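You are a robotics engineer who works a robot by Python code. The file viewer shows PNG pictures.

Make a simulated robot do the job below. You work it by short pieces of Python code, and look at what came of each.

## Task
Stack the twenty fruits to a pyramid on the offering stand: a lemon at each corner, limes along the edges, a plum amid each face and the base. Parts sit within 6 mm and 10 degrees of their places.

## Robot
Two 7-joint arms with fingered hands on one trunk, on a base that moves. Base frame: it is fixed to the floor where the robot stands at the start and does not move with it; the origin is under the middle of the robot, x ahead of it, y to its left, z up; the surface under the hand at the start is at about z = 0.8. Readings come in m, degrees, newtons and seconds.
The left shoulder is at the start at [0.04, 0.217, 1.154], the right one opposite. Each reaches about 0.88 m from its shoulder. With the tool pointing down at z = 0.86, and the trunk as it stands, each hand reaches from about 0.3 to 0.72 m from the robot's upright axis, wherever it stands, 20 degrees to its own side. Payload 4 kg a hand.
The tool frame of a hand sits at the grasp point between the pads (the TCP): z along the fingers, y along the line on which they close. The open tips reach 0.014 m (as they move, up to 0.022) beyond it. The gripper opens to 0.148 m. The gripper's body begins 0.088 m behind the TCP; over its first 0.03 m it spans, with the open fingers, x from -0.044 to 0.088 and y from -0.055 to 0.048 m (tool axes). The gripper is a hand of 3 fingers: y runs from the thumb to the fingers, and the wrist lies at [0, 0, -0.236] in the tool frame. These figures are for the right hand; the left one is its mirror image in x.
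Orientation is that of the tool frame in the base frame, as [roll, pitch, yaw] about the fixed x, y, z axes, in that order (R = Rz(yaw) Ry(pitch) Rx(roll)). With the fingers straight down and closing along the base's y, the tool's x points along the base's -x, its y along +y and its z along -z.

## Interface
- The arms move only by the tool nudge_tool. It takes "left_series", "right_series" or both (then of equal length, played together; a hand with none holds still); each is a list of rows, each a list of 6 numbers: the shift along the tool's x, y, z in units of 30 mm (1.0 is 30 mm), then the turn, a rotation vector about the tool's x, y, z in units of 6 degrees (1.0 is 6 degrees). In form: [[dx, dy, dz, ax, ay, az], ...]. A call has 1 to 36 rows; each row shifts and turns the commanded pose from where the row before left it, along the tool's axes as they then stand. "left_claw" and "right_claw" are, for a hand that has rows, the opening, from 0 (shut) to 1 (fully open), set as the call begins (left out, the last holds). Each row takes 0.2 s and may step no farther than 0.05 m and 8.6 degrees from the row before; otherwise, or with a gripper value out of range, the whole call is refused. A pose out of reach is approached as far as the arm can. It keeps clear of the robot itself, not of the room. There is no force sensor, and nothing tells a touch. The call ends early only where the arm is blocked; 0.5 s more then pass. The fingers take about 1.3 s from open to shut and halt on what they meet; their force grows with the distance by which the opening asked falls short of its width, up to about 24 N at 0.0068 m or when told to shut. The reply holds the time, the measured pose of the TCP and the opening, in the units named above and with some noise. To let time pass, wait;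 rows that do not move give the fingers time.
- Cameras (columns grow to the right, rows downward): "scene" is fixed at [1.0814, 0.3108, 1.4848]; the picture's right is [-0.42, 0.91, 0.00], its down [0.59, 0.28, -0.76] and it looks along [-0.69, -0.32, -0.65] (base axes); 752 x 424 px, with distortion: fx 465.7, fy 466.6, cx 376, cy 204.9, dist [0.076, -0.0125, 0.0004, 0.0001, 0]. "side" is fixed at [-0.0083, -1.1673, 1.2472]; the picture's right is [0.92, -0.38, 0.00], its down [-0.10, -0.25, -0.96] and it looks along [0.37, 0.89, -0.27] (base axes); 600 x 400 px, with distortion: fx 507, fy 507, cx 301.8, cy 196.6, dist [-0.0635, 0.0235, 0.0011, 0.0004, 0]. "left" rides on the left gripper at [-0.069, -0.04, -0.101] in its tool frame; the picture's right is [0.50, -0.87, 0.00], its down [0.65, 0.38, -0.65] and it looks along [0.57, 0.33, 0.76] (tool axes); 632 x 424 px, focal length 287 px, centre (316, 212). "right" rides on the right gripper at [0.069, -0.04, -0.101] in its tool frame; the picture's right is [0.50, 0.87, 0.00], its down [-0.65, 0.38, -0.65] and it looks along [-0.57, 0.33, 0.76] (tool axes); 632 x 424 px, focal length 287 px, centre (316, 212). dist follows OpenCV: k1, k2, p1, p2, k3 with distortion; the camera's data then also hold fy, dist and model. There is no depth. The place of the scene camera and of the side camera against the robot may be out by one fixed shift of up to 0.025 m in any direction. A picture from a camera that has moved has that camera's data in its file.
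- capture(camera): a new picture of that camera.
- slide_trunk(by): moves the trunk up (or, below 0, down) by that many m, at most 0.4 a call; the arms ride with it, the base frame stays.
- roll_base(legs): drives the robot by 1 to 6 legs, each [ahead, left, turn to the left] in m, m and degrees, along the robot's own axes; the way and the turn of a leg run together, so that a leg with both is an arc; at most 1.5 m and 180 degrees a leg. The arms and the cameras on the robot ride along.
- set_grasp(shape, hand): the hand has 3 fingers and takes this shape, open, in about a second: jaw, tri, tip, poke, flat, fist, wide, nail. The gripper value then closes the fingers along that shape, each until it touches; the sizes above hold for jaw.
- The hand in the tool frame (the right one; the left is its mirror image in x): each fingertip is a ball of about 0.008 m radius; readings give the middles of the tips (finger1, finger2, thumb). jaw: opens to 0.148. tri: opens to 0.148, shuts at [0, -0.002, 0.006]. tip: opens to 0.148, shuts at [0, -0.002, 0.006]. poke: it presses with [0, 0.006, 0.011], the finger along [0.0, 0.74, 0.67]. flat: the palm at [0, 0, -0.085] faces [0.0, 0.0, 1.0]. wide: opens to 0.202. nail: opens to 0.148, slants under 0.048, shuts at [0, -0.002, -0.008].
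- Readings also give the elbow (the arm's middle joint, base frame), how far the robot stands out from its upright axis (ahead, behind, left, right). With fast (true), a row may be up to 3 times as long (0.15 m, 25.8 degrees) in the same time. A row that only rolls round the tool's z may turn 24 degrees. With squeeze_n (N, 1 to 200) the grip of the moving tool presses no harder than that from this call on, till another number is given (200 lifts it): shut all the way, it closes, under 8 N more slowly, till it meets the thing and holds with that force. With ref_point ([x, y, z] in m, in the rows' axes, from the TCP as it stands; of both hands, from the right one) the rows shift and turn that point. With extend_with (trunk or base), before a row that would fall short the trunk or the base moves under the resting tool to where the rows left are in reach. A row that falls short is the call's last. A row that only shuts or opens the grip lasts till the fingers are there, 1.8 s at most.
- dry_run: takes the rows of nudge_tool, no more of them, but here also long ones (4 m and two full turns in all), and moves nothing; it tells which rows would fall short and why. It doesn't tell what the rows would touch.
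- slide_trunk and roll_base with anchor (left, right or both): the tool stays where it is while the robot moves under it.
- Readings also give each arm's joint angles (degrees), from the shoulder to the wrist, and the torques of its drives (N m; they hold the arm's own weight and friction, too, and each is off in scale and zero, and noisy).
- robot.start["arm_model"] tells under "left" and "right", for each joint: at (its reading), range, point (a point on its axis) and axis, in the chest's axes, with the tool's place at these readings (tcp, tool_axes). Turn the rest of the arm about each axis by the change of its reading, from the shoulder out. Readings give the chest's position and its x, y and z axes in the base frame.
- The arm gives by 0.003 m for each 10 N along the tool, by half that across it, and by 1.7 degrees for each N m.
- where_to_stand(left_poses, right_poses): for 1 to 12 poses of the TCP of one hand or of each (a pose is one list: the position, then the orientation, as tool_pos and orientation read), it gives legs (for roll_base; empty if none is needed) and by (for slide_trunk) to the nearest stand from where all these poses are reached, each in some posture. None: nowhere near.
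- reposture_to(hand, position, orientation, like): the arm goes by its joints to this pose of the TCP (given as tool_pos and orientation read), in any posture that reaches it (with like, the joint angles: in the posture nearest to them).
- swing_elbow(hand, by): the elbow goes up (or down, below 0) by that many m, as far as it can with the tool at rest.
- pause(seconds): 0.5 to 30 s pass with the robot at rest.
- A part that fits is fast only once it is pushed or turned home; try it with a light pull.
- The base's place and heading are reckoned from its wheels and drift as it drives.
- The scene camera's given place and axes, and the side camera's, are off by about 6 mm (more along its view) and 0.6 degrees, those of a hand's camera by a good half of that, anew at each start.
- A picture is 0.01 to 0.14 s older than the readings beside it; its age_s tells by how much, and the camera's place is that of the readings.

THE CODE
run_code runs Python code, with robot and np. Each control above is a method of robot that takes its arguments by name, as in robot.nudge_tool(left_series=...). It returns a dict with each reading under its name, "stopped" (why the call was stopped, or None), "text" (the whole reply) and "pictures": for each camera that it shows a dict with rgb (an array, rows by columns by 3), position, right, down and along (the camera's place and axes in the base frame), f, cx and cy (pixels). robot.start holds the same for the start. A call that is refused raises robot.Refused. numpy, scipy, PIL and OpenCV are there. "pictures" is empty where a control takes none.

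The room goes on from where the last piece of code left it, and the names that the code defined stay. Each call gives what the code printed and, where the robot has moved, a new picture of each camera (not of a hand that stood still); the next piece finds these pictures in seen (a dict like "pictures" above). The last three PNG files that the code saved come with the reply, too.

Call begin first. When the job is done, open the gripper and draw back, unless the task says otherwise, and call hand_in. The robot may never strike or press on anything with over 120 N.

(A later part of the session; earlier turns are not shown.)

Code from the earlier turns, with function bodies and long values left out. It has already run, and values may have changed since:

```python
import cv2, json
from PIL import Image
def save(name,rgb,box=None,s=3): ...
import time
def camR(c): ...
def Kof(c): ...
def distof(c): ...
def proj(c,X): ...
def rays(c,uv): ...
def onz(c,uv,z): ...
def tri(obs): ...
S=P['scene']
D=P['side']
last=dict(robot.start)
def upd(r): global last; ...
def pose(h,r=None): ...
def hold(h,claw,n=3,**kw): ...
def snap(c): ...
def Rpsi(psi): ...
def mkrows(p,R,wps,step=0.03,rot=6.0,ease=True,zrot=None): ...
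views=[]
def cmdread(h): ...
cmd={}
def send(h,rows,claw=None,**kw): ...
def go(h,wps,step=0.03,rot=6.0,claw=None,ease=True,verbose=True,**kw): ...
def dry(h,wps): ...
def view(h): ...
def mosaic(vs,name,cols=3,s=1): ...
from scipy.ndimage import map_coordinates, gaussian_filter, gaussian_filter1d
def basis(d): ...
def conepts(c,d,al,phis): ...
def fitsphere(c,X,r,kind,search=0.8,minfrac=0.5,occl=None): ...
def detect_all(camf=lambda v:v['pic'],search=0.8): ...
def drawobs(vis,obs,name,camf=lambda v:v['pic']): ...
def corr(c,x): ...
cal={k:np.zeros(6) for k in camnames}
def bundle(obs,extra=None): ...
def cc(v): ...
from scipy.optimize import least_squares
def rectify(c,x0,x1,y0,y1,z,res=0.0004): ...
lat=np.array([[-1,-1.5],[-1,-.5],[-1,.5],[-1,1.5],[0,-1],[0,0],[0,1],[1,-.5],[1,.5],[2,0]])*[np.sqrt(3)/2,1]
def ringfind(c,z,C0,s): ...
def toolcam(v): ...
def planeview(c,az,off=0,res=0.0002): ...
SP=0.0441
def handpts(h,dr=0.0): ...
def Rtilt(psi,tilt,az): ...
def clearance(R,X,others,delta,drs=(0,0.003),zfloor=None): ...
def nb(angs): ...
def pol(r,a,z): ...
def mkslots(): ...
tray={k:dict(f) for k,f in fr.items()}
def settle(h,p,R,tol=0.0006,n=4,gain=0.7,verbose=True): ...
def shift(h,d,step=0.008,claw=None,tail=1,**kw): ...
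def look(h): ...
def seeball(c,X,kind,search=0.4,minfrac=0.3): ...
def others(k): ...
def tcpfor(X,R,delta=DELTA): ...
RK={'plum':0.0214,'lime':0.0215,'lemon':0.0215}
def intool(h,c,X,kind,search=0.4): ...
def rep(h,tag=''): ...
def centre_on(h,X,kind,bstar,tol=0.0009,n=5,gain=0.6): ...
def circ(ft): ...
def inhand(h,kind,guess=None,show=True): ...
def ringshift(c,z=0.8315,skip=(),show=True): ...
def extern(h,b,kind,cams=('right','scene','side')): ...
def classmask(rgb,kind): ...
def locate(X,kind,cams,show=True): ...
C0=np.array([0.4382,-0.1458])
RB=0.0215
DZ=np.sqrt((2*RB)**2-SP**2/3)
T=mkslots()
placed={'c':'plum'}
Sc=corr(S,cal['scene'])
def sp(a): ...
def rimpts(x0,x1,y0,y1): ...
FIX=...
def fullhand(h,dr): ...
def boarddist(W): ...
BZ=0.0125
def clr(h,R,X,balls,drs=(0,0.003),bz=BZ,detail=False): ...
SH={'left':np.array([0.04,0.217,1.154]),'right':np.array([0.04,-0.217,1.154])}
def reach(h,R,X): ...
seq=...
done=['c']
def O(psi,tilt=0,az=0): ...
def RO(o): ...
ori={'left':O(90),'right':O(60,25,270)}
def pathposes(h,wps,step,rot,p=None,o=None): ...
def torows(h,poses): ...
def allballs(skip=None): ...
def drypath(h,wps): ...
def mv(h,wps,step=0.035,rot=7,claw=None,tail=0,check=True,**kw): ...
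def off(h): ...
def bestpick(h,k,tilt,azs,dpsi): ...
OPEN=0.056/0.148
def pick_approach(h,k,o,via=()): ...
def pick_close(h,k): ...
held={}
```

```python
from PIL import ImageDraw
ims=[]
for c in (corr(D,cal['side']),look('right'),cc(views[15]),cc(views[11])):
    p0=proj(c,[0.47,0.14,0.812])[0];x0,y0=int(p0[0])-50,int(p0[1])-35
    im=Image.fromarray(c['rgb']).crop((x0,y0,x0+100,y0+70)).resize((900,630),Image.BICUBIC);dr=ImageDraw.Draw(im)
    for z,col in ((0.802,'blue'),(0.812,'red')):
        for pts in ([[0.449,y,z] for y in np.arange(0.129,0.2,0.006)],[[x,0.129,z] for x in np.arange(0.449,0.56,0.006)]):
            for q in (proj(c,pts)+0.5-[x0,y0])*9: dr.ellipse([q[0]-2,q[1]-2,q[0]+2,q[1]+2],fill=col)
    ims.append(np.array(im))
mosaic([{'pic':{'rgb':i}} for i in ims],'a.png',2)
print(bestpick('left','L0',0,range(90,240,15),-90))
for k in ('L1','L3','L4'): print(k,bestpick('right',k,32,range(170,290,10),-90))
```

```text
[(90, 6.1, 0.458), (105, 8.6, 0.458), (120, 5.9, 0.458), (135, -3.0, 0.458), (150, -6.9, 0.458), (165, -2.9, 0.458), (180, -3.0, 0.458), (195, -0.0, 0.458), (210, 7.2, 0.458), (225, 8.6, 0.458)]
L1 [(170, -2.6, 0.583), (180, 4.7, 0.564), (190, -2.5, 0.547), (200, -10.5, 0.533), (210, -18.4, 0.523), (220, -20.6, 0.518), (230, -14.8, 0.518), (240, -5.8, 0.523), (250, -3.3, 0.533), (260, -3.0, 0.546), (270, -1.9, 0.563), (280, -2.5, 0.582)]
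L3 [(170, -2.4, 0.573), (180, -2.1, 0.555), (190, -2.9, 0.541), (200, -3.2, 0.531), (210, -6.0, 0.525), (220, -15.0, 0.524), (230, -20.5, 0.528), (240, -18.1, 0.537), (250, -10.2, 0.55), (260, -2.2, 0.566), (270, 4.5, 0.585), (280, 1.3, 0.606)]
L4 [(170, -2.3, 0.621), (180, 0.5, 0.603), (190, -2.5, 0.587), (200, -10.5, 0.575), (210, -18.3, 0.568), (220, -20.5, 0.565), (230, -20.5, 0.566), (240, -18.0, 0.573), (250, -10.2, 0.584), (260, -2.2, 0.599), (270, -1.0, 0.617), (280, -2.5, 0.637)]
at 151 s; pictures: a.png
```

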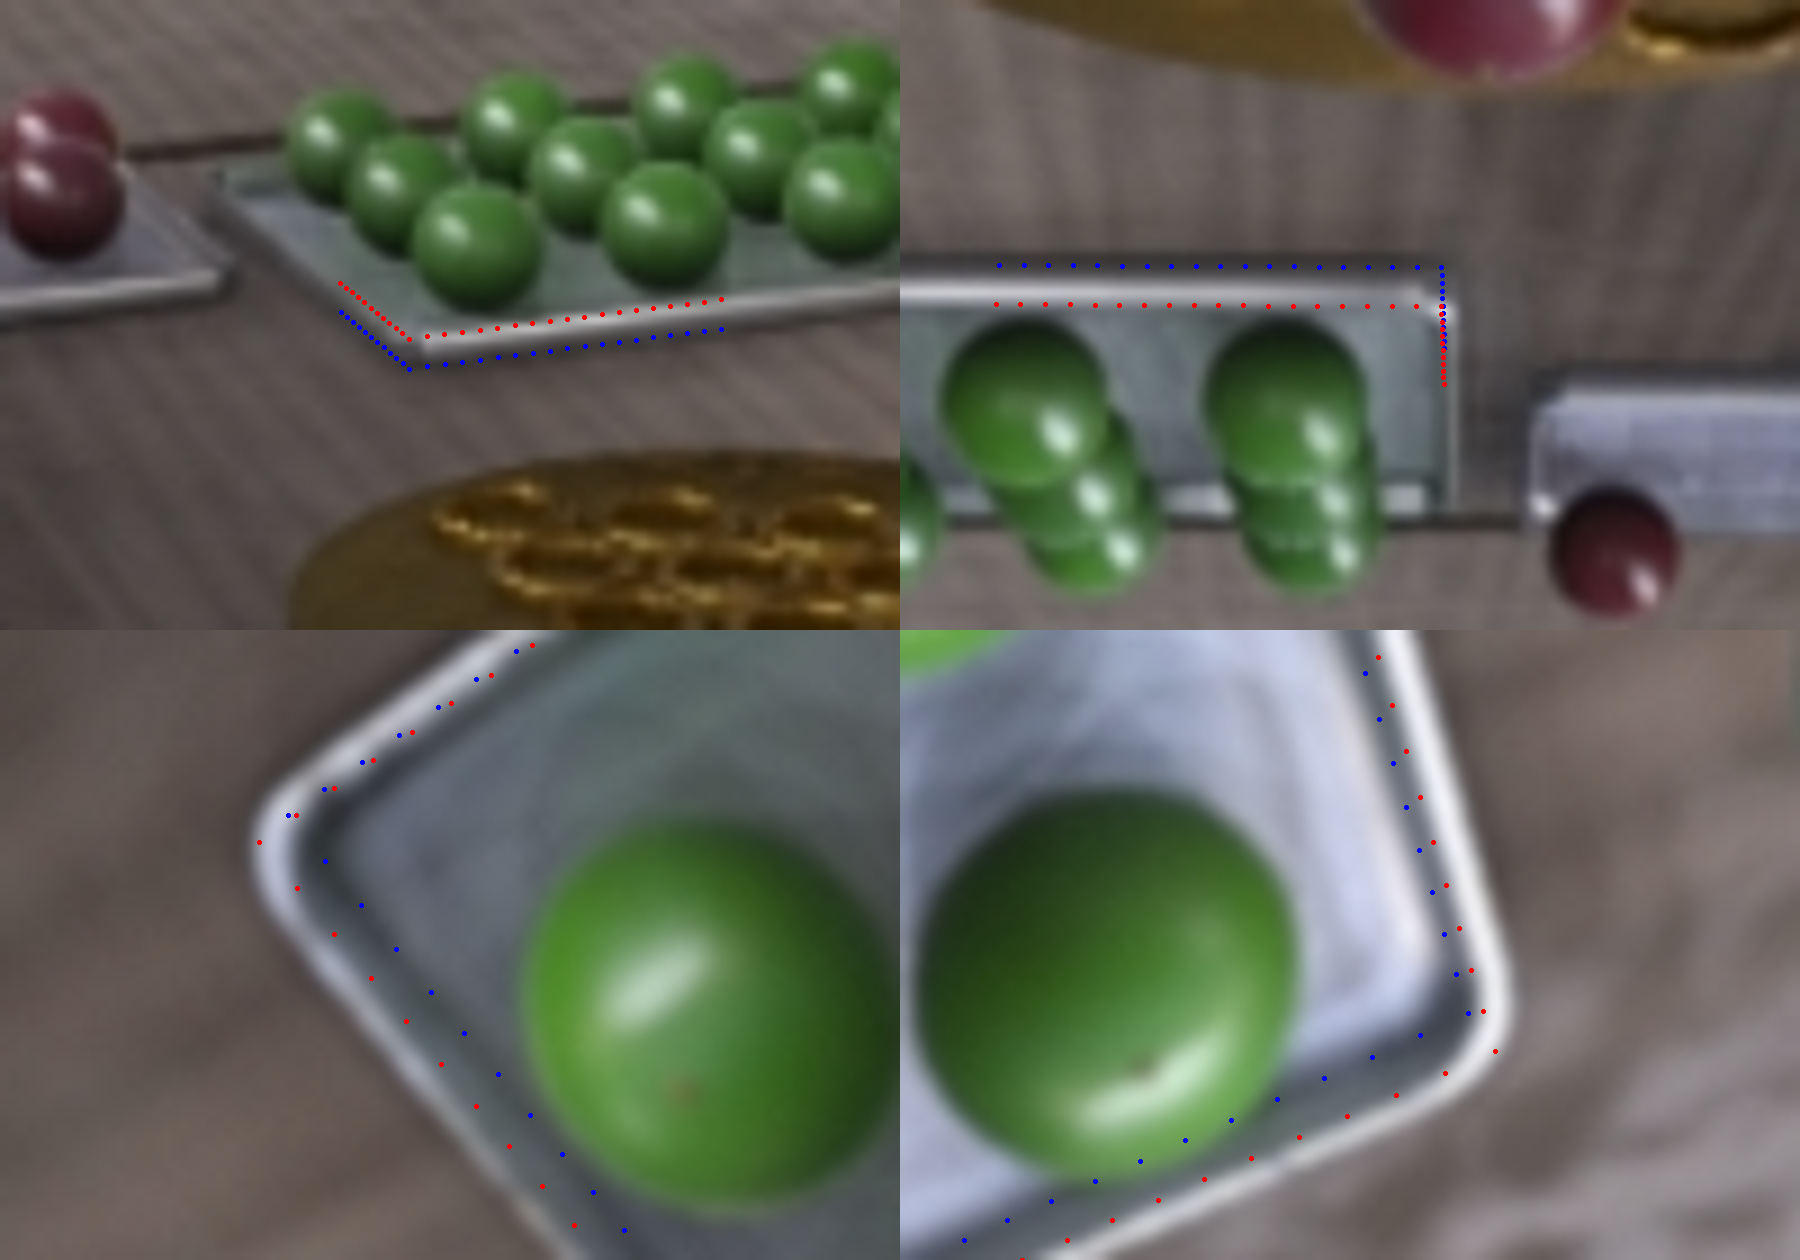

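```python
def rimpts(x0,x1,y0,y1):
    P=[];x0-=.0015;y0-=.002;x1+=.001;y1+=.001
    for t in np.linspace(0,1,70): P+=[[x0+(x1-x0)*t,y0],[x0+(x1-x0)*t,y1],[x0,y0+(y1-y0)*t],[x1,y0+(y1-y0)*t]]
    return np.c_[P,np.full(len(P),0.8098),np.full(len(P),0.003)]
FIX=np.vstack([rimpts(0.449,0.726,0.129,0.340),rimpts(0.276,0.420,0.222,0.368),rimpts(0.342,0.487,-0.453,-0.309),FIX[840:]])
pick_approach('left','L0',O(130))
```

```text
pick clearance [ 13.2  11.9  19.5 119. ]
  seen off [-1.  -0.4  0. ] 0.78 by size [-0.8 -1.8 -2.7]
  ball in tool [ 0.3 -0.5 11.9] 0.62 off [1.5 1.1 1.2]
at 155 s; pictures: scene, left, side
```

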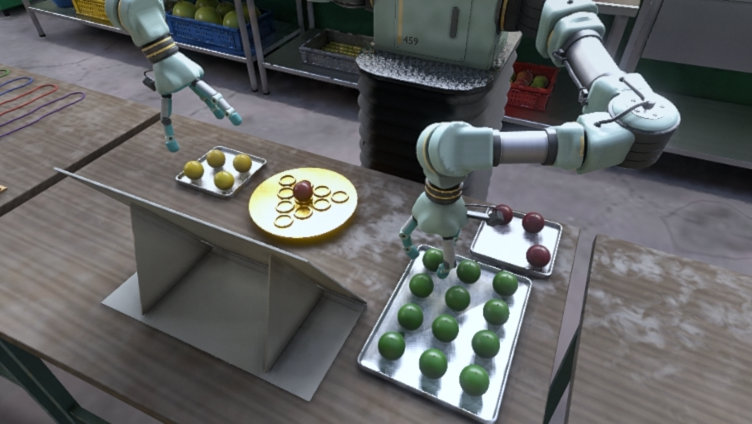

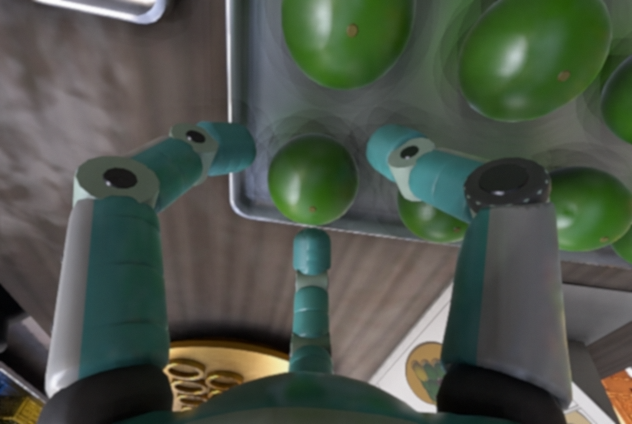

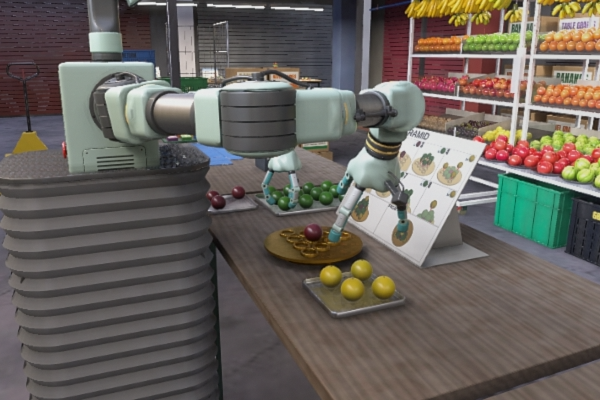

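```python
def landmarks(h,c,show=True):
    ds=[]
    for j,kind in placed.items():
        o=seeball(c,T[j],kind,0.25,0.35)
        if o:
            d=o['Xz']-T[j]
            if np.linalg.norm(d)<0.008: ds.append((d,o['frac']))
            if show: print('   lm',j,round(o['frac'],2),'at z',(d*1000).round(1),'by size',((o['Xr']-T[j])*1000).round(1))
    if not ds: return None
    w=np.array([f for d,f in ds])**2
    return (np.array([d for d,f in ds])*w[:,None]).sum(0)/w.sum()
def place_hover(h,s,o,outaz,via=(),up=0.016,out=0.007):
    R=RO(o);b=held[h]['b'];g=T[s]-R.apply(b)
    u=np.array([np.cos(np.radians(outaz)),np.sin(np.radians(outaz)),0]) if outaz is not None else np.zeros(3)
    ztop=max(T[j][2] for j in placed)
    hi=g+u*out*3+[0,0,max(0.06,ztop+0.075-T[s][2])]
    print('place clearance',clr(h,R,T[s],allballs(),detail=True))
    o1=off(h)
    mv(h,list(via)+[(hi,o)])
    o1=off(h)
    mv(h,[(g+u*out+[0,0,up]-o1,o)],step=0.015,tail=1,check=False)
    held[h].update(s=s,u=u,o=o,out=out,up=up)
    b2,c=inhand(h,held[h]['kind'])
    held[h]['lm']=landmarks(h,c);print('  lm',held[h]['lm'],'rings',ringshift(c,0.8315,show=False));rep(h)
pick_close('left','L0')
place_hover('left','a330',O(180),330,via=[([0.47,0.05,0.95],O(150))])
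extern('left',held['left']['b'],'lime')
```

```text
held by size [ 0.8  1.4 12.9] by axis [ 0.5  1.2 12.2] 0.58 uv [309.3 181.5] tips c [0.2 1.6] r 27.2 w 0.0371
  held by size [ 0.6  0.8 10.3] by axis [ 0.7  0.9 10.3] 0.59 uv [308.8 180.6] tips c [0.2 1.6] r 27.2 w 0.0371
  by readings at grasp [ 0.2 -0.4 12. ]
place clearance [  8.1  13.1  20.5 108. ]
  held by size [-1.  -0.3  9.9] by axis [ 0.7  0.8 12.8] 0.55 uv [309.1 181. ] tips c [0.2 1.6] r 27.2 w 0.0378
  lm None rings [-0.0006  0.0001]
 t 165.2 pos [ 0.4817 -0.1713  0.871 ] meas-cmd [ 0.  -0.7  2.7] rot [ 0.1 -0.1 -0.1] w 0.0378
  ball by readings [ 0.4824 -0.1721  0.8607]
   right 0.52 ray offset mm [-1.2 -0.8 -1.9]
   scene 0.34 ray offset mm [-1.8  3.2 -0.9]
   tri [ 0.4805 -0.1701  0.8582]
at 165 s; pictures: scene, left, side
```

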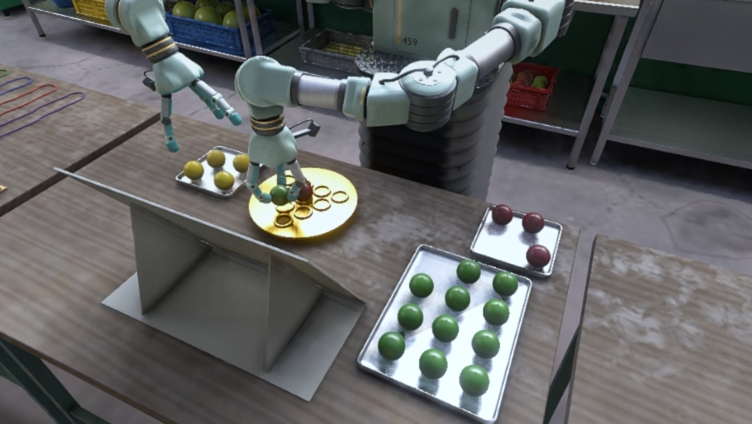

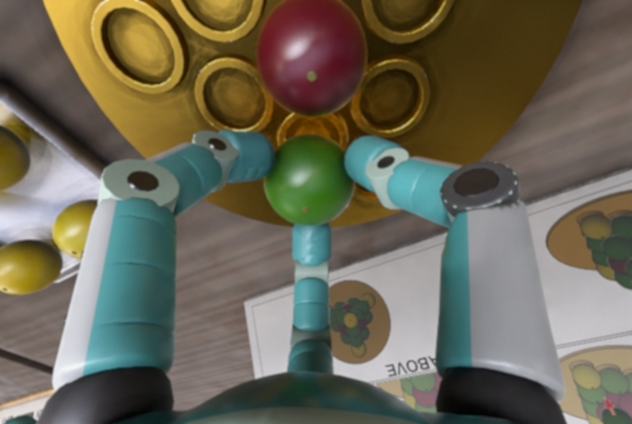

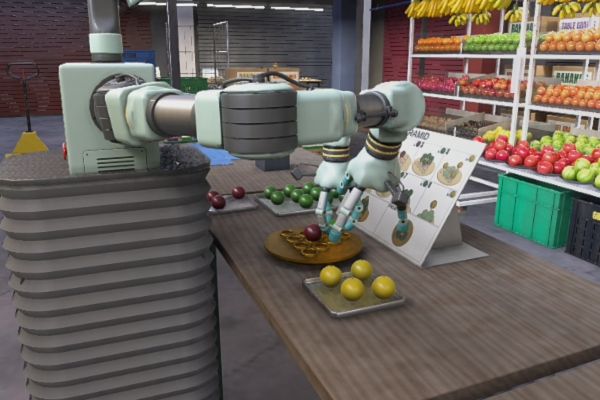

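```python
def classmask(rgb,kind):
    hsv=cv2.cvtColor(rgb,cv2.COLOR_RGB2HSV).astype(float); H,Sx,V=hsv[...,0]*2,hsv[...,1]/255,hsv[...,2]/255
    sc=rgb.shape[1]==752
    if kind=='lime': return (H>62)&(H<145)&(Sx>(0.2 if sc else 0.3))&(V>0.05)
    if kind=='lemon': return (H>40)&(H<70)&(Sx>(0.3 if sc else 0.45))&(V>0.12)
    if kind=='plum': return ((H>300)|(H<22))&(Sx>0.18)&(V>0.04)
def fit2(c,X,r,kind,search=0.25,minfrac=0.3,rtol=0.05):
    rgb=c['rgb'];Hh,Ww=rgb.shape[:2]
    v=X-c['position'];dist=np.linalg.norm(v);d=v/dist;al=np.arcsin(r/dist)
    if d@c['along']<0.45: return None
    uv=proj(c,X)[0]
    if not(-25<uv[0]<Ww+25 and -25<uv[1]<Hh+25): return None
    N=96;phis=np.linspace(0,2*np.pi,N,endpoint=False);a,b=basis(d)
    rel=np.arange(0.55,1.42,0.005);V=conepts(c,d,al*rel,phis)
    p=proj(c,c['position']+V.reshape(-1,3));ok=((p[:,0]>1)&(p[:,0]<Ww-2)&(p[:,1]>1)&(p[:,1]<Hh-2)).reshape(N,-1)
    def sm(img): return map_coordinates(img,[p[:,1],p[:,0]],order=1,mode='nearest').reshape(N,-1)
    ycc=cv2.cvtColor(rgb,cv2.COLOR_RGB2YCrCb).astype(np.float32);pxs=al*c['f']*0.005
    sig=0.7/pxs
    g=np.sqrt(sum((w*gaussian_filter1d(sm(ycc[...,k]),sig,axis=1,order=1,mode='nearest'))**2 for k,w in enumerate((1,2,2))))/pxs
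    m=sm(classmask(rgb,kind).astype(np.float32))
    k=int(max(20,2.5/pxs));mi=np.zeros_like(m);mi[:,k:]=gaussian_filter1d(m,k/3,axis=1,mode='nearest')[:,:-k]
    from scipy.ndimage import maximum_filter1d
    pk=(g==maximum_filter1d(g,int(2.5/pxs)|1,axis=1))&(g>2)&ok&(mi>0.5)
    ii,jj=np.nonzero(pk)
    if len(ii)<10: return None
    wt=np.minimum(g[ii,jj]/12,1)**0.7;E=V[ii,jj];ex=E@a;ey=E@b;ez=E@d
    tol=0.7/c['f'];st=min(0.5/c['f'],0.03*al);gx=np.arange(-search*al,search*al+1e-9,st);best=(0,None)
    scs=np.arange(-rtol,rtol+1e-9,max(0.0125,0.5*tol/al))
    for x in gx:
        nz=np.sqrt(1+x*x+gx**2);ang=np.arccos(np.clip((ez[None]+x*ex[None]+gx[:,None]*ey[None])/nz[:,None],-1,1))
        for s_ in scs:
            sc=(np.exp(-((ang-al*(1+s_))/tol)**2)*wt).sum(1)*(1-0.1*(s_/rtol)**2)
            j=sc.argmax()
            if sc[j]>best[0]: best=(sc[j],(x,gx[j],s_))
    if best[1] is None: return None
    x,y,s_=best[1]
    def rs(q,E):
        dd=d+q[0]*a+q[1]*b;dd/=np.linalg.norm(dd);return np.arccos(np.clip(E@dd,-1,1))-al*(1+q[2])
    q=np.array([x,y,s_])
    for _ in range(2):
        i=np.abs(rs(q,E))<1.3*tol
        if i.sum()<minfrac*N: return None
        q=least_squares(lambda q:np.r_[rs(q,E[i])*c['f']*wt[i],q[2]/0.02*0.5],q,x_scale=[1e-3,1e-3,1e-2]).x
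    dd=d+q[0]*a+q[1]*b;dd/=np.linalg.norm(dd)
    return dict(d=dd,al=al*(1+q[2]),frac=len(set(ii[i]))/N,uv=proj(c,c['position']+dd)[0],E=proj(c,c['position']+E[i]))
def seeball(c,X,kind,search=0.3,minfrac=0.3):
    o=fit2(c,np.array(X),RK[kind],kind,min(search,0.3),minfrac)
    if o is None: return None
    o['Xr']=c['position']+o['d']*RK[kind]/np.sin(o['al'])
    o['Xz']=c['position']+o['d']*(X[2]-c['position'][2])/o['d'][2]
    return o
def inhand(h,kind,zread=None,show=True):
    c=look(h);tp,tR=pose(h)
    o=seeball(c,tp+tR.apply([0,0.0007,0.012]),kind,0.2,0.25)
    if o is None: print('  NO BALL IN HAND SEEN; width',last[h+'_gripper_width']); return None,c
    b=tR.inv().apply(o['Xr']-tp)
    cxy,rad=circ(last[h+'_fingertips']);p0=tR.inv().apply(c['position']-tp);d=tR.inv().apply(o['d'])
    t=((cxy-p0[:2])@d[:2])/(d[:2]@d[:2]);b2=p0+t*d
    z=np.mean([b[2],b2[2]]+([zread] if zread is not None else []));b3=p0+d*(z-p0[2])/d[2]
    if show: print('  held by size',(b*1000).round(1),'by axis',(b2*1000).round(1),round(o['frac'],2),'uv',o['uv'].round(1),'tips c',(cxy*1000).round(1),'w',last[h+'_gripper_width'])
    return b3,c
def pick_close(h,k):
    kind=tray[k]['kind'];X=tray[k]['X']
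    hold(h,0,5,squeeze_n=5);tp,tR=pose(h);bread=tR.inv().apply(X-tp)
    b0,_=inhand(h,kind,bread[2])
    shift(h,[0,0,0.03],step=0.008,tail=0);shift(h,[0,0,0.05],step=0.02,tail=0)
    b,_=inhand(h,kind,bread[2]+0.0005);print('  by readings at grasp',(bread*1000).round(1),'use',b)
    if not 0.033<last[h+'_gripper_width']<0.046 or b is None: raise RuntimeError('nothing held?')
    tray.pop(k);held[h]=dict(kind=kind,b=b,k=k,zread=bread[2]+0.0005)
h='left'
t0=time.time()
for i in range(2):
    b,c=inhand(h,'lime',0.0125);print(b,landmarks(h,c))
print(landmarks('right',look('right')),time.time()-t0)
held[h]['b']=b
extern(h,b,'lime')
```

```text
held by size [-1.2 -0.6  9.6] by axis [ 0.8  0.7 13. ] 0.65 uv [309.4 180.8] tips c [0.2 1.6] w 0.0378
   lm c 0.66 at z [0.9 0.6 0. ] by size [0.2 1.  3.3]
[0.     0.0002 0.0117] [0.0009 0.0006 0.    ]
  held by size [-1.2 -0.5  9.7] by axis [ 0.7  0.8 13.1] 0.65 uv [309.3 180.7] tips c [0.2 1.6] w 0.0378
   lm c 0.66 at z [0.9 0.6 0. ] by size [0.3 1.1 3.2]
[-0.      0.0003  0.0117] [0.0009 0.0006 0.    ]
   lm c 0.43 at z [1.2 1.  0. ] by size [ 1.3 -5.2  3.1]
[0.0012 0.001  0.    ] 2.7469606399536133
  ball by readings [ 0.4817 -0.1715  0.8593]
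   right 0.71 ray offset mm [-0.5 -0.4 -1. ]
   scene 0.38 ray offset mm [-0.3  1.3 -0.8]
   tri [ 0.4812 -0.1707  0.8578]
at 165 s; pictures: none, as the robot has not moved
```

```python
def ballpos(h):
    tp,tR=pose(h);return tp+tR.apply(held[h]['b'])
def place_down(h,zoff=0.0008,outoff=0.0004,ntry=2):
    H=held[h];s=H['s'];lm=H['lm'] if H['lm'] is not None else np.zeros(3)
    tgt=T[s]+0.75*lm+H['u']*outoff+[0,0,zoff]
    shift(h,tgt-ballpos(h),step=0.004,tail=1)
    for i in range(ntry+1):
        b2,c=inhand(h,H['kind'],H['zread'],show=False);l2=landmarks(h,c,False)
        if l2 is not None: lm=l2
        tp,tR=pose(h);e=ballpos(h)-(T[s]+0.75*lm)
        print('  at seat: err mm',(e*1000).round(1),'lm',(lm*1000).round(1),'b',None if b2 is None else (b2*1000).round(1),'off',(off(h)*1000).round(1))
        if (np.hypot(*e[:2])<0.0016 and e[2]<0.0028) or i==ntry: break
        d=-e*0.55;d[2]=min(0,(zoff-e[2])*0.55);shift(h,d,tail=1)
def release(h,w=0.0495,back=None):
    H=held[h];s=H['s']
    hold(h,w/0.148,4)
    R=RO(H['o']);ax=-R.apply([0,0,1]);u=ax+[0,0,0.5] if back is None else np.array(back,float);u/=np.linalg.norm(u)
    placed[s]=H['kind']
    shift(h,u*0.035,step=0.007,tail=0)
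    c=look(h);landmarks(h,c)
    shift(h,u*0.02+[0,0,0.03],step=0.02,tail=0);held.pop(h)
held[h].update(zread=0.0125,lm=np.array([0.0003,0.0004,0]))
place_down(h)
save('a.png',look('right')['rgb'][::-1,::-1].copy(),(210,140,420,320),4)
save('b.png',look(h)['rgb'],(140,0,490,300),2.5)
release(h)
```

```text
at seat: err mm [0.8 0.2 0.2] lm [1.8 0.2 0. ] b [ 0.6  1.4 11.8] off [ 1.6 -0.4  2. ]
   lm c 0.94 at z [0.5 0.7 0. ] by size [ 0.5  0.7 -0.1]
   lm a330 0.79 at z [1.8 0.3 0. ] by size [-0.7  1.9  5.6]
at 172 s; pictures: scene, left, side, a.png, b.png
```

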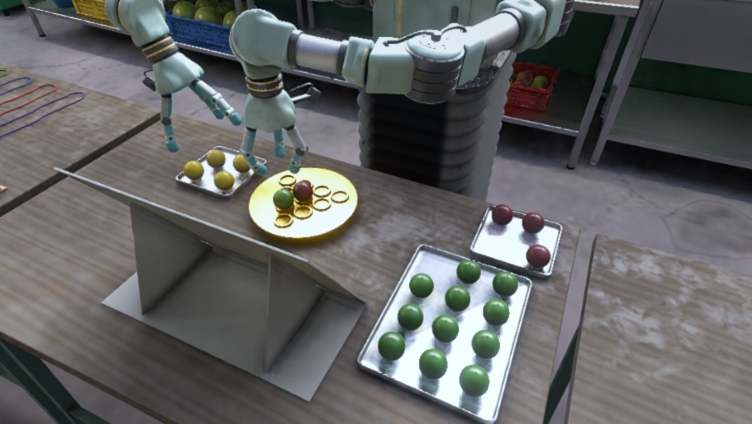

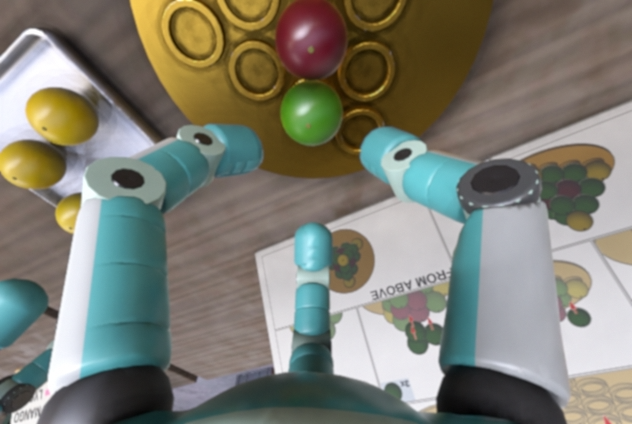

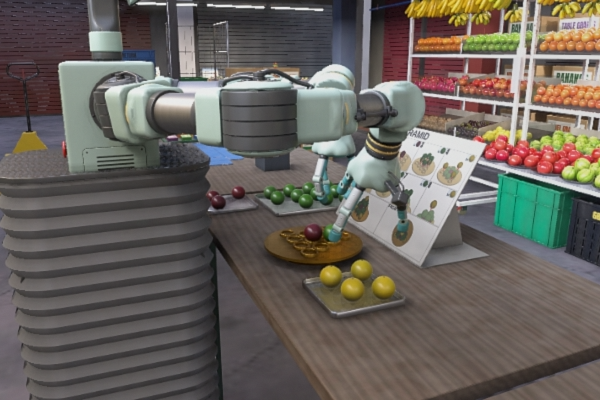

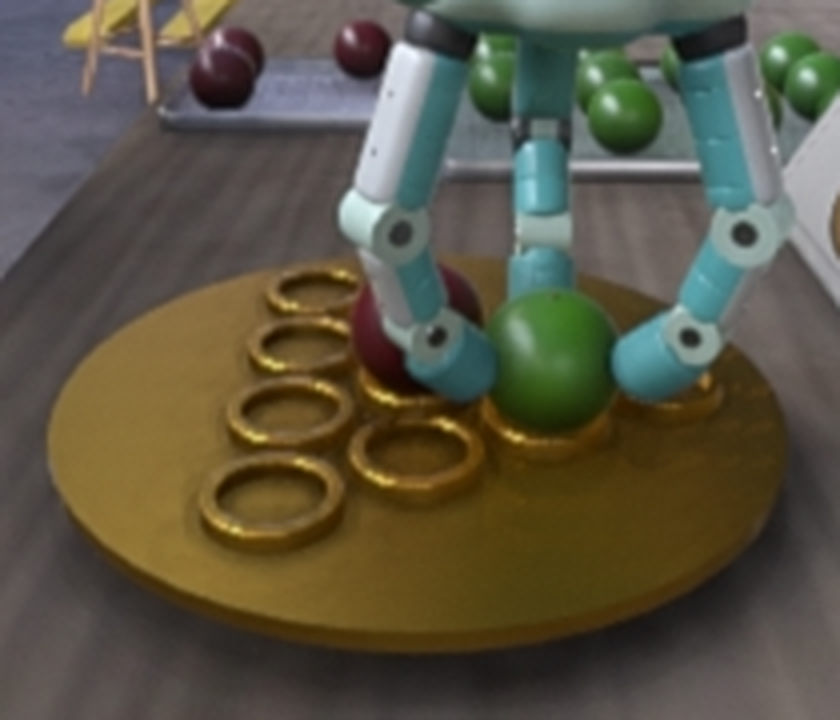

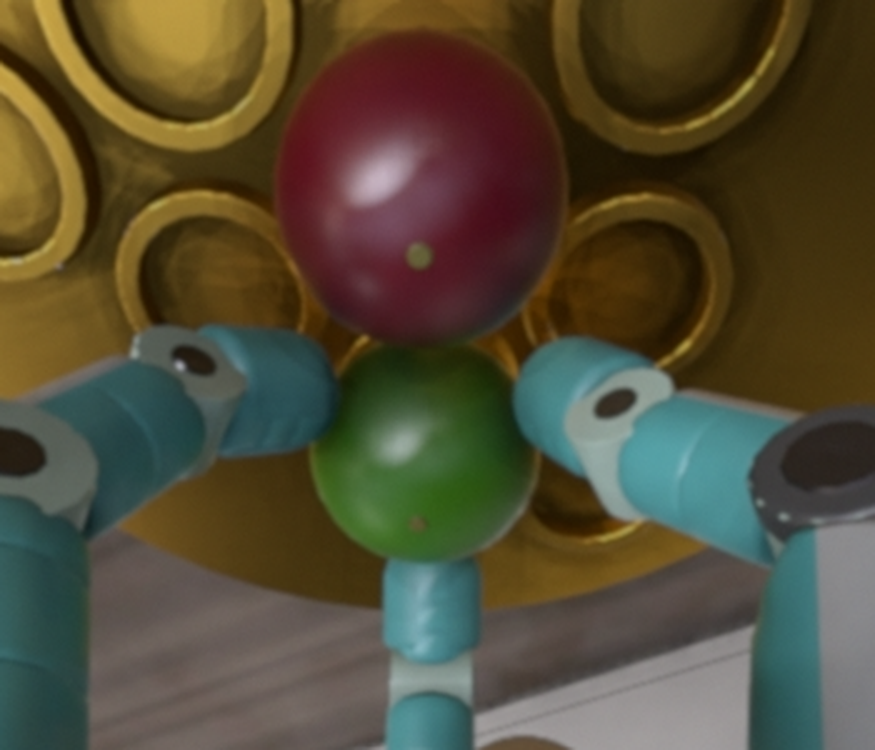

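```python
PARKL=([0.42,0.50,1.02],O(90))
mv('left',[([0.45,0.0,1.0],O(150)),PARKL],step=0.045)
def dryjob(h,k,opick,s,oplace,mid=None,omid=None):
    X=tray[k]['X'];ax=-RO(opick).apply([0,0,1]);g=X+ax*BZ;ax2=-RO(oplace).apply([0,0,1]);g2=T[s]+ax2*BZ
    w=[(g+ax*0.03+[0,0,0.08],opick),(g,opick),(g+[0,0,0.1],opick),(g2+ax2*0.03+[0,0,0.08],oplace),(g2,oplace)]
    return drypath(h,w)
print(dryjob('right','L3',O(180,32,270),'a270',O(150,32,240)))
print(dryjob('right','L1',O(90,32,180),'a270',O(150,32,240)))
print(dryjob('right','L4',O(135,32,225),'m240',O(150,32,240)))
print(dryjob('right','L4',O(135,32,225),'m0',O(270,32,0)))
print(dryjob('right','L4',O(255,32,225),'m0',O(30,32,0)))
print(dryjob('right','Y3',O(150,32,240),'k0',O(270,32,0)))
print(dryjob('right','Y3',O(150,32,240),'k120',O(30,32,120)))
print(dryjob('right','Y3',O(150,32,240),'k240',O(150,32,240)))
for s,a,t in (('a210',180,32),('a30',60,32),('a150',120,32),('a90',90,39),('m120',120,32),('n120',120,32),('p60',60,30)):
    print(s,dryjob('left','L11',O(90,t,180),s,O(a-90,t,a)))
```

```text
(True, 'every row is in reach')
(True, 'every row is in reach')
(True, 'every row is in reach')
(False, 'right hand would fall short: row 13, 14 (row 13: joint 7 at its end (1 is at the shoulder); short by 0.032 m and 12.0 degrees; another posture of the arm reaches the last pose; with extend_with the robot looks for a place from which the rows are in reach)')
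(True, 'every row is in reach')
(False, 'right hand would fall short: row 12, 13 (row 12: joint 7 at its end (1 is at the shoulder); short by 0.028 m and 16.0 degrees; another posture of the arm reaches the last pose; with extend_with the robot looks for a place from which the rows are in reach)')
(True, 'every row is in reach')
(True, 'every row is in reach')
a210 (True, 'every row is in reach')
a30 (True, 'every row is in reach')
a150 (True, 'every row is in reach')
a90 (True, 'every row is in reach')
m120 (True, 'every row is in reach')
n120 (True, 'every row is in reach')
p60 (True, 'every row is in reach')
at 176 s; pictures: scene, left, side
```

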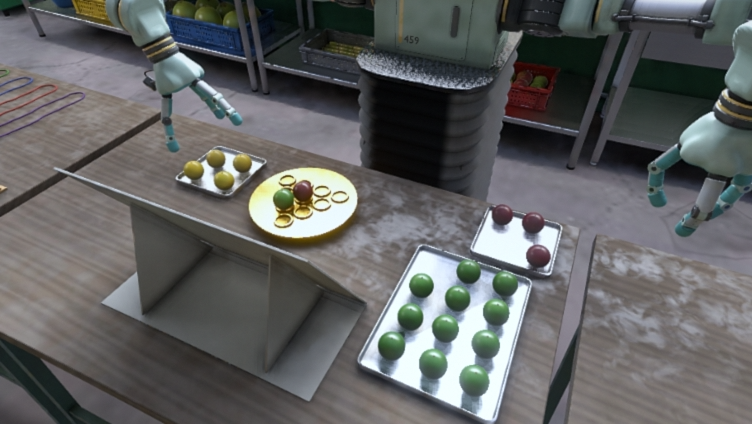

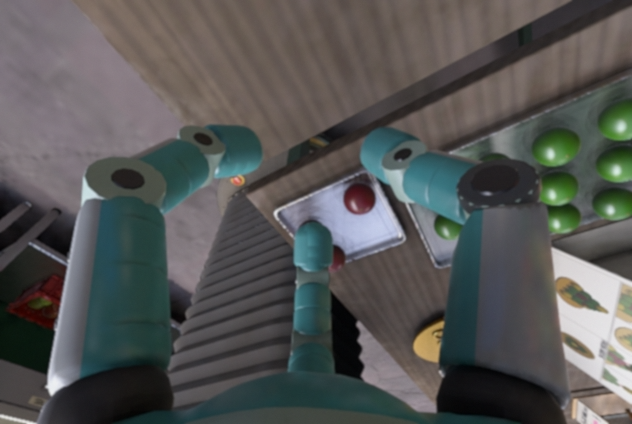

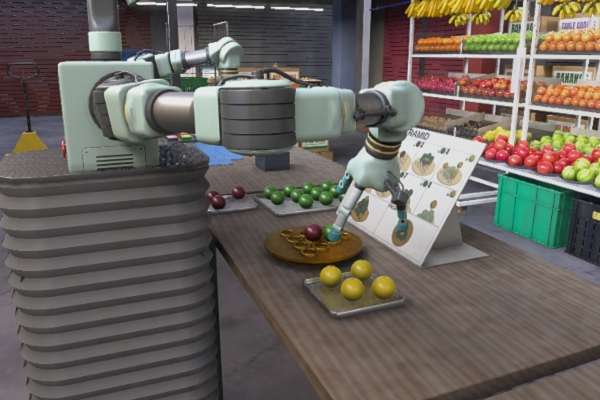

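```python
print(bestpick('right','L3',32,range(170,290,10),-90))
print(bestpick('right','L1',32,range(170,290,10),-90))
mv('right',[([0.44,-0.33,1.02],O(70,25,270))],claw=OPEN)
pick_approach('right','L3',O(180,32,270),via=[([0.48,0.08,1.0],O(170,30,265))])
print(last['right_joint angles'],last['right_elbow'])
```

```text
[(170, -2.4, 0.573), (180, 0.8, 0.555), (190, 0.6, 0.541), (200, 0.2, 0.531), (210, -0.0, 0.525), (220, 0.1, 0.524), (230, 0.4, 0.528), (240, 1.2, 0.537), (250, 2.9, 0.55), (260, 5.3, 0.566), (270, 7.7, 0.585), (280, 4.8, 0.606)]
[(170, -2.6, 0.583), (180, 5.6, 0.564), (190, 5.1, 0.547), (200, 2.8, 0.533), (210, 1.2, 0.523), (220, 0.3, 0.518), (230, -0.0, 0.518), (240, -0.1, 0.523), (250, 0.0, 0.533), (260, 0.5, 0.546), (270, 0.7, 0.563), (280, -2.5, 0.582)]
pick clearance [12.9  8.4  7.7 30.3]
  ball in tool [ 0.4 -0.6 14. ] None off [-0.6  0.8 -0.3]
[79.2, 1.7, -93.4, 64.1, -98.4, 63.3, -51.2] [0.3986, -0.1977, 1.0864]
at 186 s; pictures: scene, right, side
```

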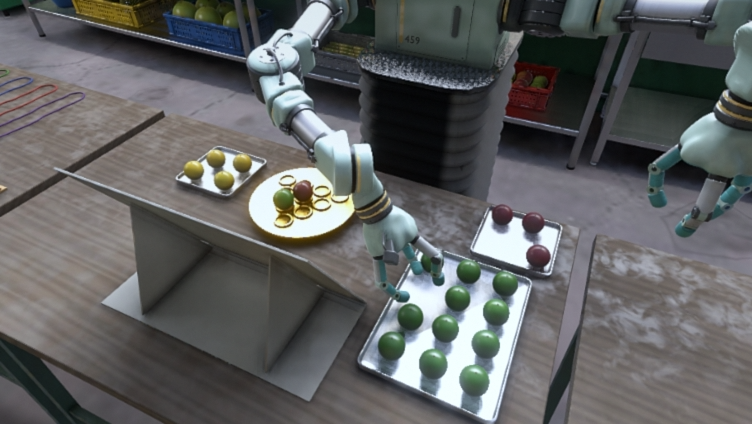

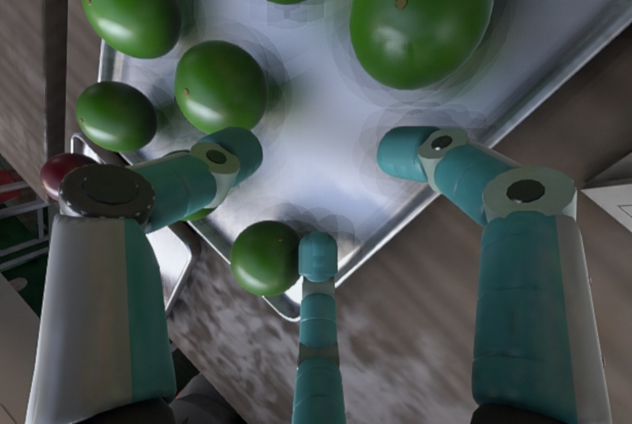

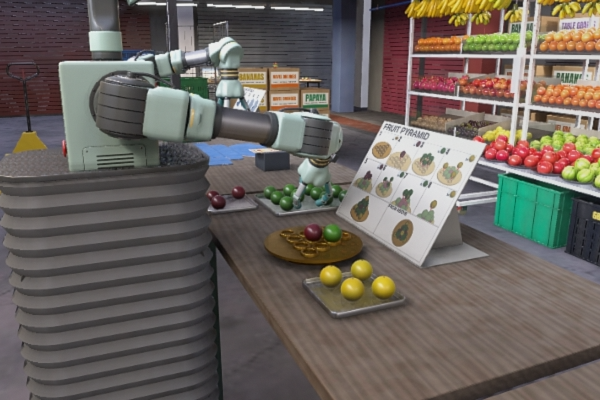

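```python
print(last['text'])
c=look('right');print(onz(c,[[267,257]],0.8263))
cs=look('scene')
for j,f in tray.items():
    o=seeball(cs,f['X'],f['kind']);o2=seeball(c,f['X'],f['kind'])
    print(j,o and ((o['Xz']-f['X'])*1000).round(1),o2 and ((o2['Xz']-f['X'])*1000).round(1))
X3=onz(c,[[267,257]],0.8263)[0];o=seeball(c,X3,'lime');print(o and (o['Xz'],o['Xr'],o['frac']))
save('a.png',cs['rgb'],(340,200,560,400),5)
save('b.png',c['rgb'],None,2)
save('c.png',look('side')['rgb'],(200,130,400,260),5)
```

```text
time: 186.1
left_tool_pos: [0.4213, 0.5026, 1.0211]
left_orientation: [180.0, -0.1, -89.7]
left_gripper_width: 0.0484
left_shape: jaw
left_fingertips: [[-0.0295, 0.0176, 0.0056], [0.03, 0.0159, 0.0061], [0.0006, -0.0333, 0.0067]]
left_joint angles: [118.9, 75.3, -106.8, 95.1, -125.8, 125.0, -24.3]
left_joint torques: [10.66, -8.99, 8.04, -0.35, -0.07, 0.16, 0.18]
left_elbow: [0.1486, 0.5633, 1.2059]
right_tool_pos: [0.554, 0.1602, 0.8379]
right_orientation: [-148.2, -0.2, 0.5]
right_gripper_width: 0.0559
right_shape: jaw
right_fingertips: [[0.0314, 0.0179, 0.006], [-0.031, 0.0184, 0.0063], [0.0004, -0.0357, 0.0064]]
right_joint angles: [79.2, 1.7, -93.4, 64.1, -98.4, 63.3, -51.2]
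right_joint torques: [21.19, -1.21, 6.75, 0.27, 0.19, -0.33, -0.06]
right_elbow: [0.3986, -0.1977, 1.0864]
right joints allow a turn about the tool's z of: [230.0, -120.0]
trunk travel left (down, up): [-0.325, 0.181]
robot x, y, heading: [-0.0001, -0.0007, 0.2]
stands out: [0.648, 0.276, 0.63, 0.276]
chest position: [0.0044, 0.0031, 1.1533]
chest axes: [[1.0, 0.0, -0.0044], [0.0, 1.0, -0.0024], [0.0044, 0.0024, 1.0]]
[[0.4916 0.1661 0.8263]]
Y0 [1.3 3.8 0. ] None
Y1 [0.1 1.2 0. ] None
Y2 [1.1 2.6 0. ] None
Y3 [1.  2.7 0. ] None
P0 [-0.1  0.1  0. ] None
P1 [0.  0.2 0. ] None
P3 [ 0.5 -0.1  0. ] [-2.   4.7  0. ]
L1 [-0.1 -0.2  0. ] None
L2 [-0.1 -0.2  0. ] [-1.7  2.2  0. ]
L3 None None
L4 [ 0.  -0.1  0. ] [-0.1  0.1  0. ]
L5 [-1.  -0.1  0. ] [-0.2  1.4  0. ]
L6 [ 0.4  0.2 -0. ] [ 0.5 -0.7  0. ]
L7 [-0.1 -0.1  0. ] None
L8 [ 0.4 -0.1  0. ] None
L9 [-0.4  0.2  0. ] None
L10 [-0.4 -0.1  0. ] None
L11 [-0.2 -0.2  0. ] None
(array([0.4923, 0.1654, 0.8263]), array([0.4947, 0.165 , 0.8285]), 0.59375)
at 186 s; pictures: a.png, b.png, c.png
```

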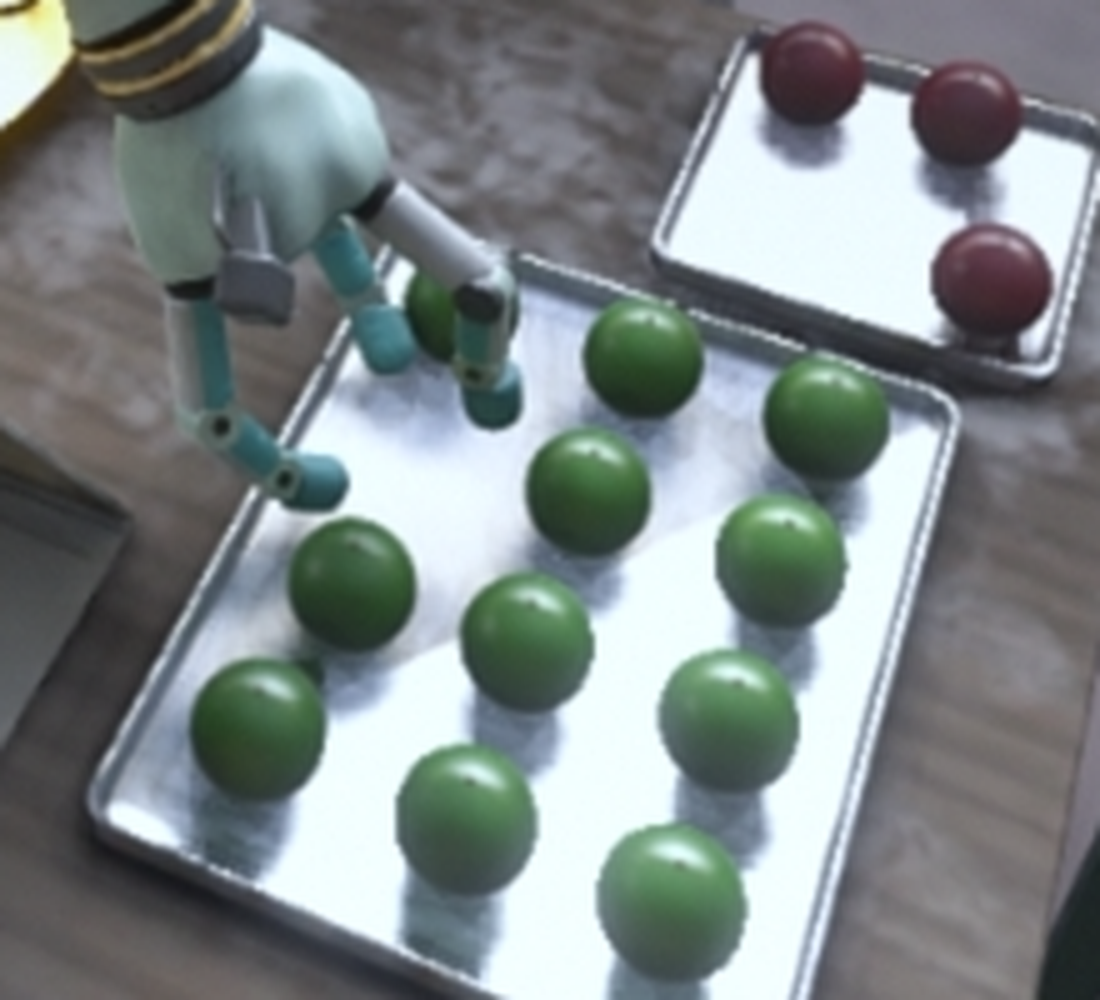

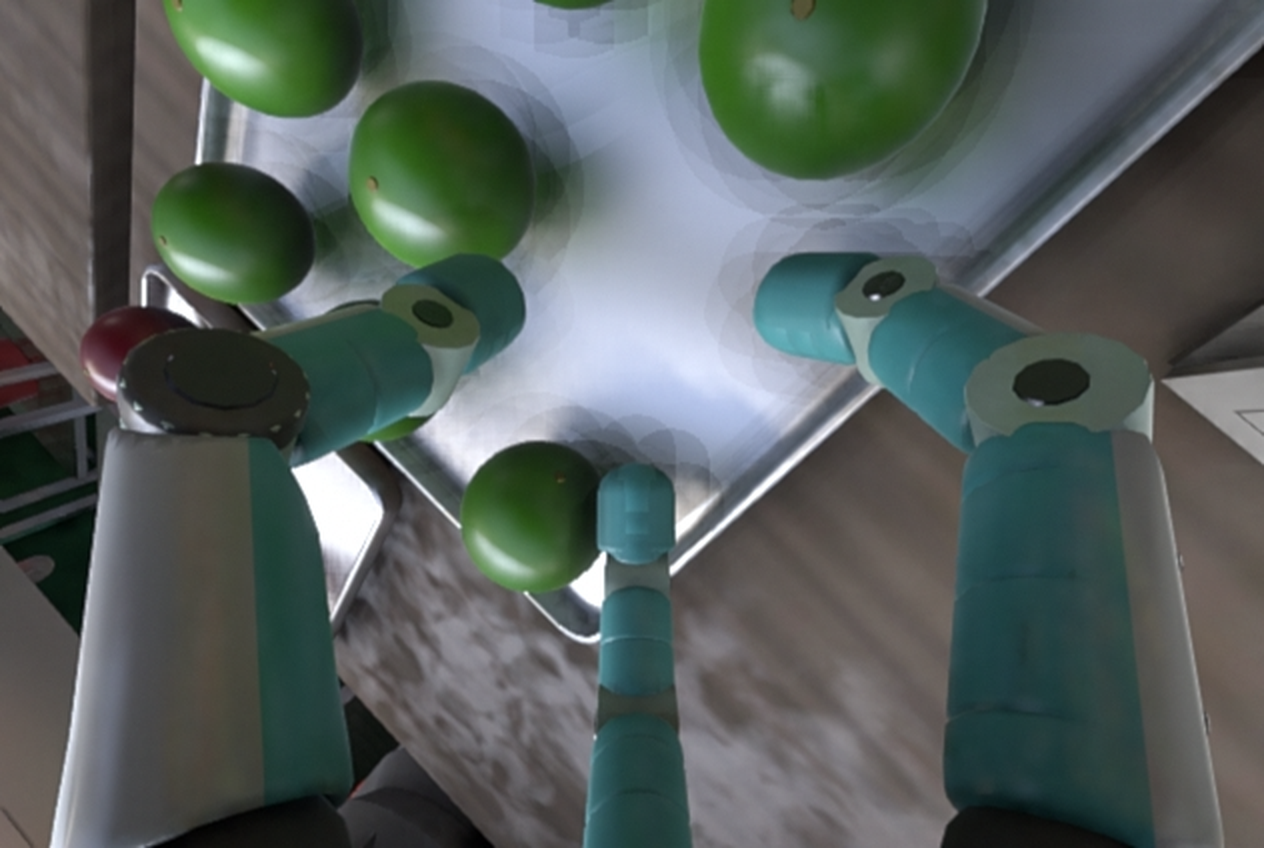

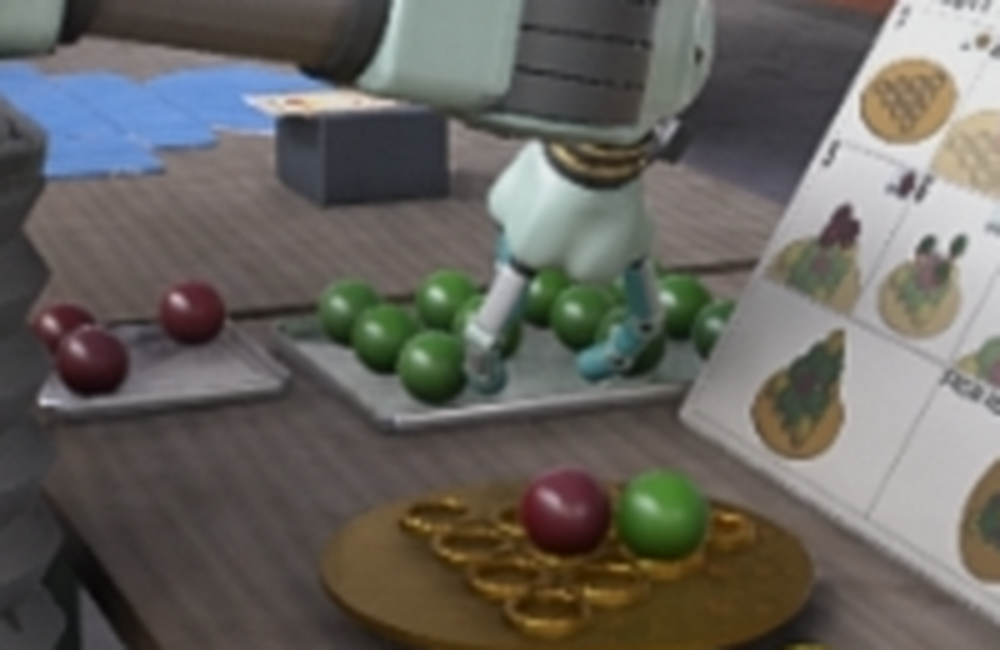

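```python
tray['L3']['X']=np.array([0.4925,0.1655,0.8263])
def stemdir(c,X,uv):
    d=rays(c,uv)[0];v=X-c['position'];t=v@d;q=RB**2-(v@v-t*t)
    n=(c['position']+d*(t-np.sqrt(max(q,0)))-X);n/=np.linalg.norm(n)
    return n,round(float(np.degrees(np.arccos(n[2]))),1),round(float(np.degrees(np.arctan2(n[1],n[0]))),1)
print(stemdir(c,o['Xz'],[280,239]))
o4=seeball(c,tray['L4']['X'],'lime');print(stemdir(c,o4['Xz'],[186.3,91.7]))
h='right'
ax=-RO(ori[h]).apply([0,0,1])
shift(h,ax*0.03+[0,0,0.01],step=0.008);shift(h,[0,0,0.05],step=0.015)
pics={}
def pick_approach(h,k,o,via=()):
    X=tray[k]['X'];kind=tray[k]['kind'];R=RO(o);ax=-R.apply([0,0,1])
    g=X+ax*BZ
    print('pick clearance',clr(h,R,X,allballs(k),(0,0.007),detail=True))
    ok,t=drypath(h,list(via)+[(g+ax*0.035+[0,0,0.06],o),(g+ax*0.035,o),(g,o)])
    if not ok: raise RuntimeError(t)
    mv(h,list(via)+[(g+ax*0.035+[0,0,0.06],o)],claw=OPEN,tail=1,check=False)
    pics['hi']=look(h);s=seeball(pics['hi'],X,kind);print('  high: seen off',s and ((s['Xz']-X)*1000).round(1),'off',(off(h)*1000).round(1))
    if s is None and seeball(look('scene'),X,kind) is None: raise RuntimeError('fruit not seen from high')
    mv(h,[(g+ax*0.035,o)],step=0.014,tail=1,check=False)
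    c=pics['pre']=look(h);s=seeball(c,X,kind)
    if s is None: raise RuntimeError('fruit not seen at pre-pick')
    d=s['Xz']-X;print('  seen off',(d*1000).round(1),round(s['frac'],2),'by size',((s['Xr']-X)*1000).round(1))
    if np.linalg.norm(d)>0.005: raise RuntimeError('fruit not where expected')
    o1=off(h)
    mv(h,[(g+d*0.7-o1,o)],step=0.007,tail=1,check=False)
    for i in range(3):
        c=look(h);s=seeball(c,X,kind);tp,tR=pose(h)
        if s is None: raise RuntimeError('fruit not seen between the fingers')
        b=tR.inv().apply(s['Xz']-tp);e=b-[0,0.0005,BZ];print('  ball in tool',(b*1000).round(1),round(s['frac'],2),'off',(off(h)*1000).round(1))
        if (np.hypot(*e[:2])<0.0016 and abs(e[2])<0.0018) or i==2: break
        shift(h,tR.apply(e)*0.55,tail=1)
print(bestpick('right','L1',32,range(170,290,10),-90))
print(bestpick('right','L4',32,range(170,290,10),-90))
c=look(h);o=seeball(c,tray['L3']['X'],'lime');print(o and o['Xz'])
```

```text
(array([0.9807, 0.0001, 0.1957]), 78.7, 0.0)
(array([-0.0067,  0.0168,  0.9998]), 1.0, 111.8)
[(170, -2.6, 0.583), (180, 5.6, 0.564), (190, 2.4, 0.547), (200, -5.7, 0.533), (210, -13.9, 0.523), (220, -18.4, 0.518), (230, -15.8, 0.518), (240, -7.8, 0.523), (250, 0.0, 0.533), (260, 0.5, 0.546), (270, 1.7, 0.563), (280, -2.5, 0.582)]
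[(170, -2.3, 0.621), (180, -0.2, 0.603), (190, 2.0, 0.587), (200, 2.8, 0.575), (210, -5.9, 0.568), (220, -14.9, 0.565), (230, -20.5, 0.566), (240, -18.0, 0.573), (250, -10.2, 0.584), (260, -2.2, 0.599), (270, -1.0, 0.617), (280, -2.5, 0.637)]
[0.4936 0.1658 0.8263]
at 189 s; pictures: scene, right, side
```

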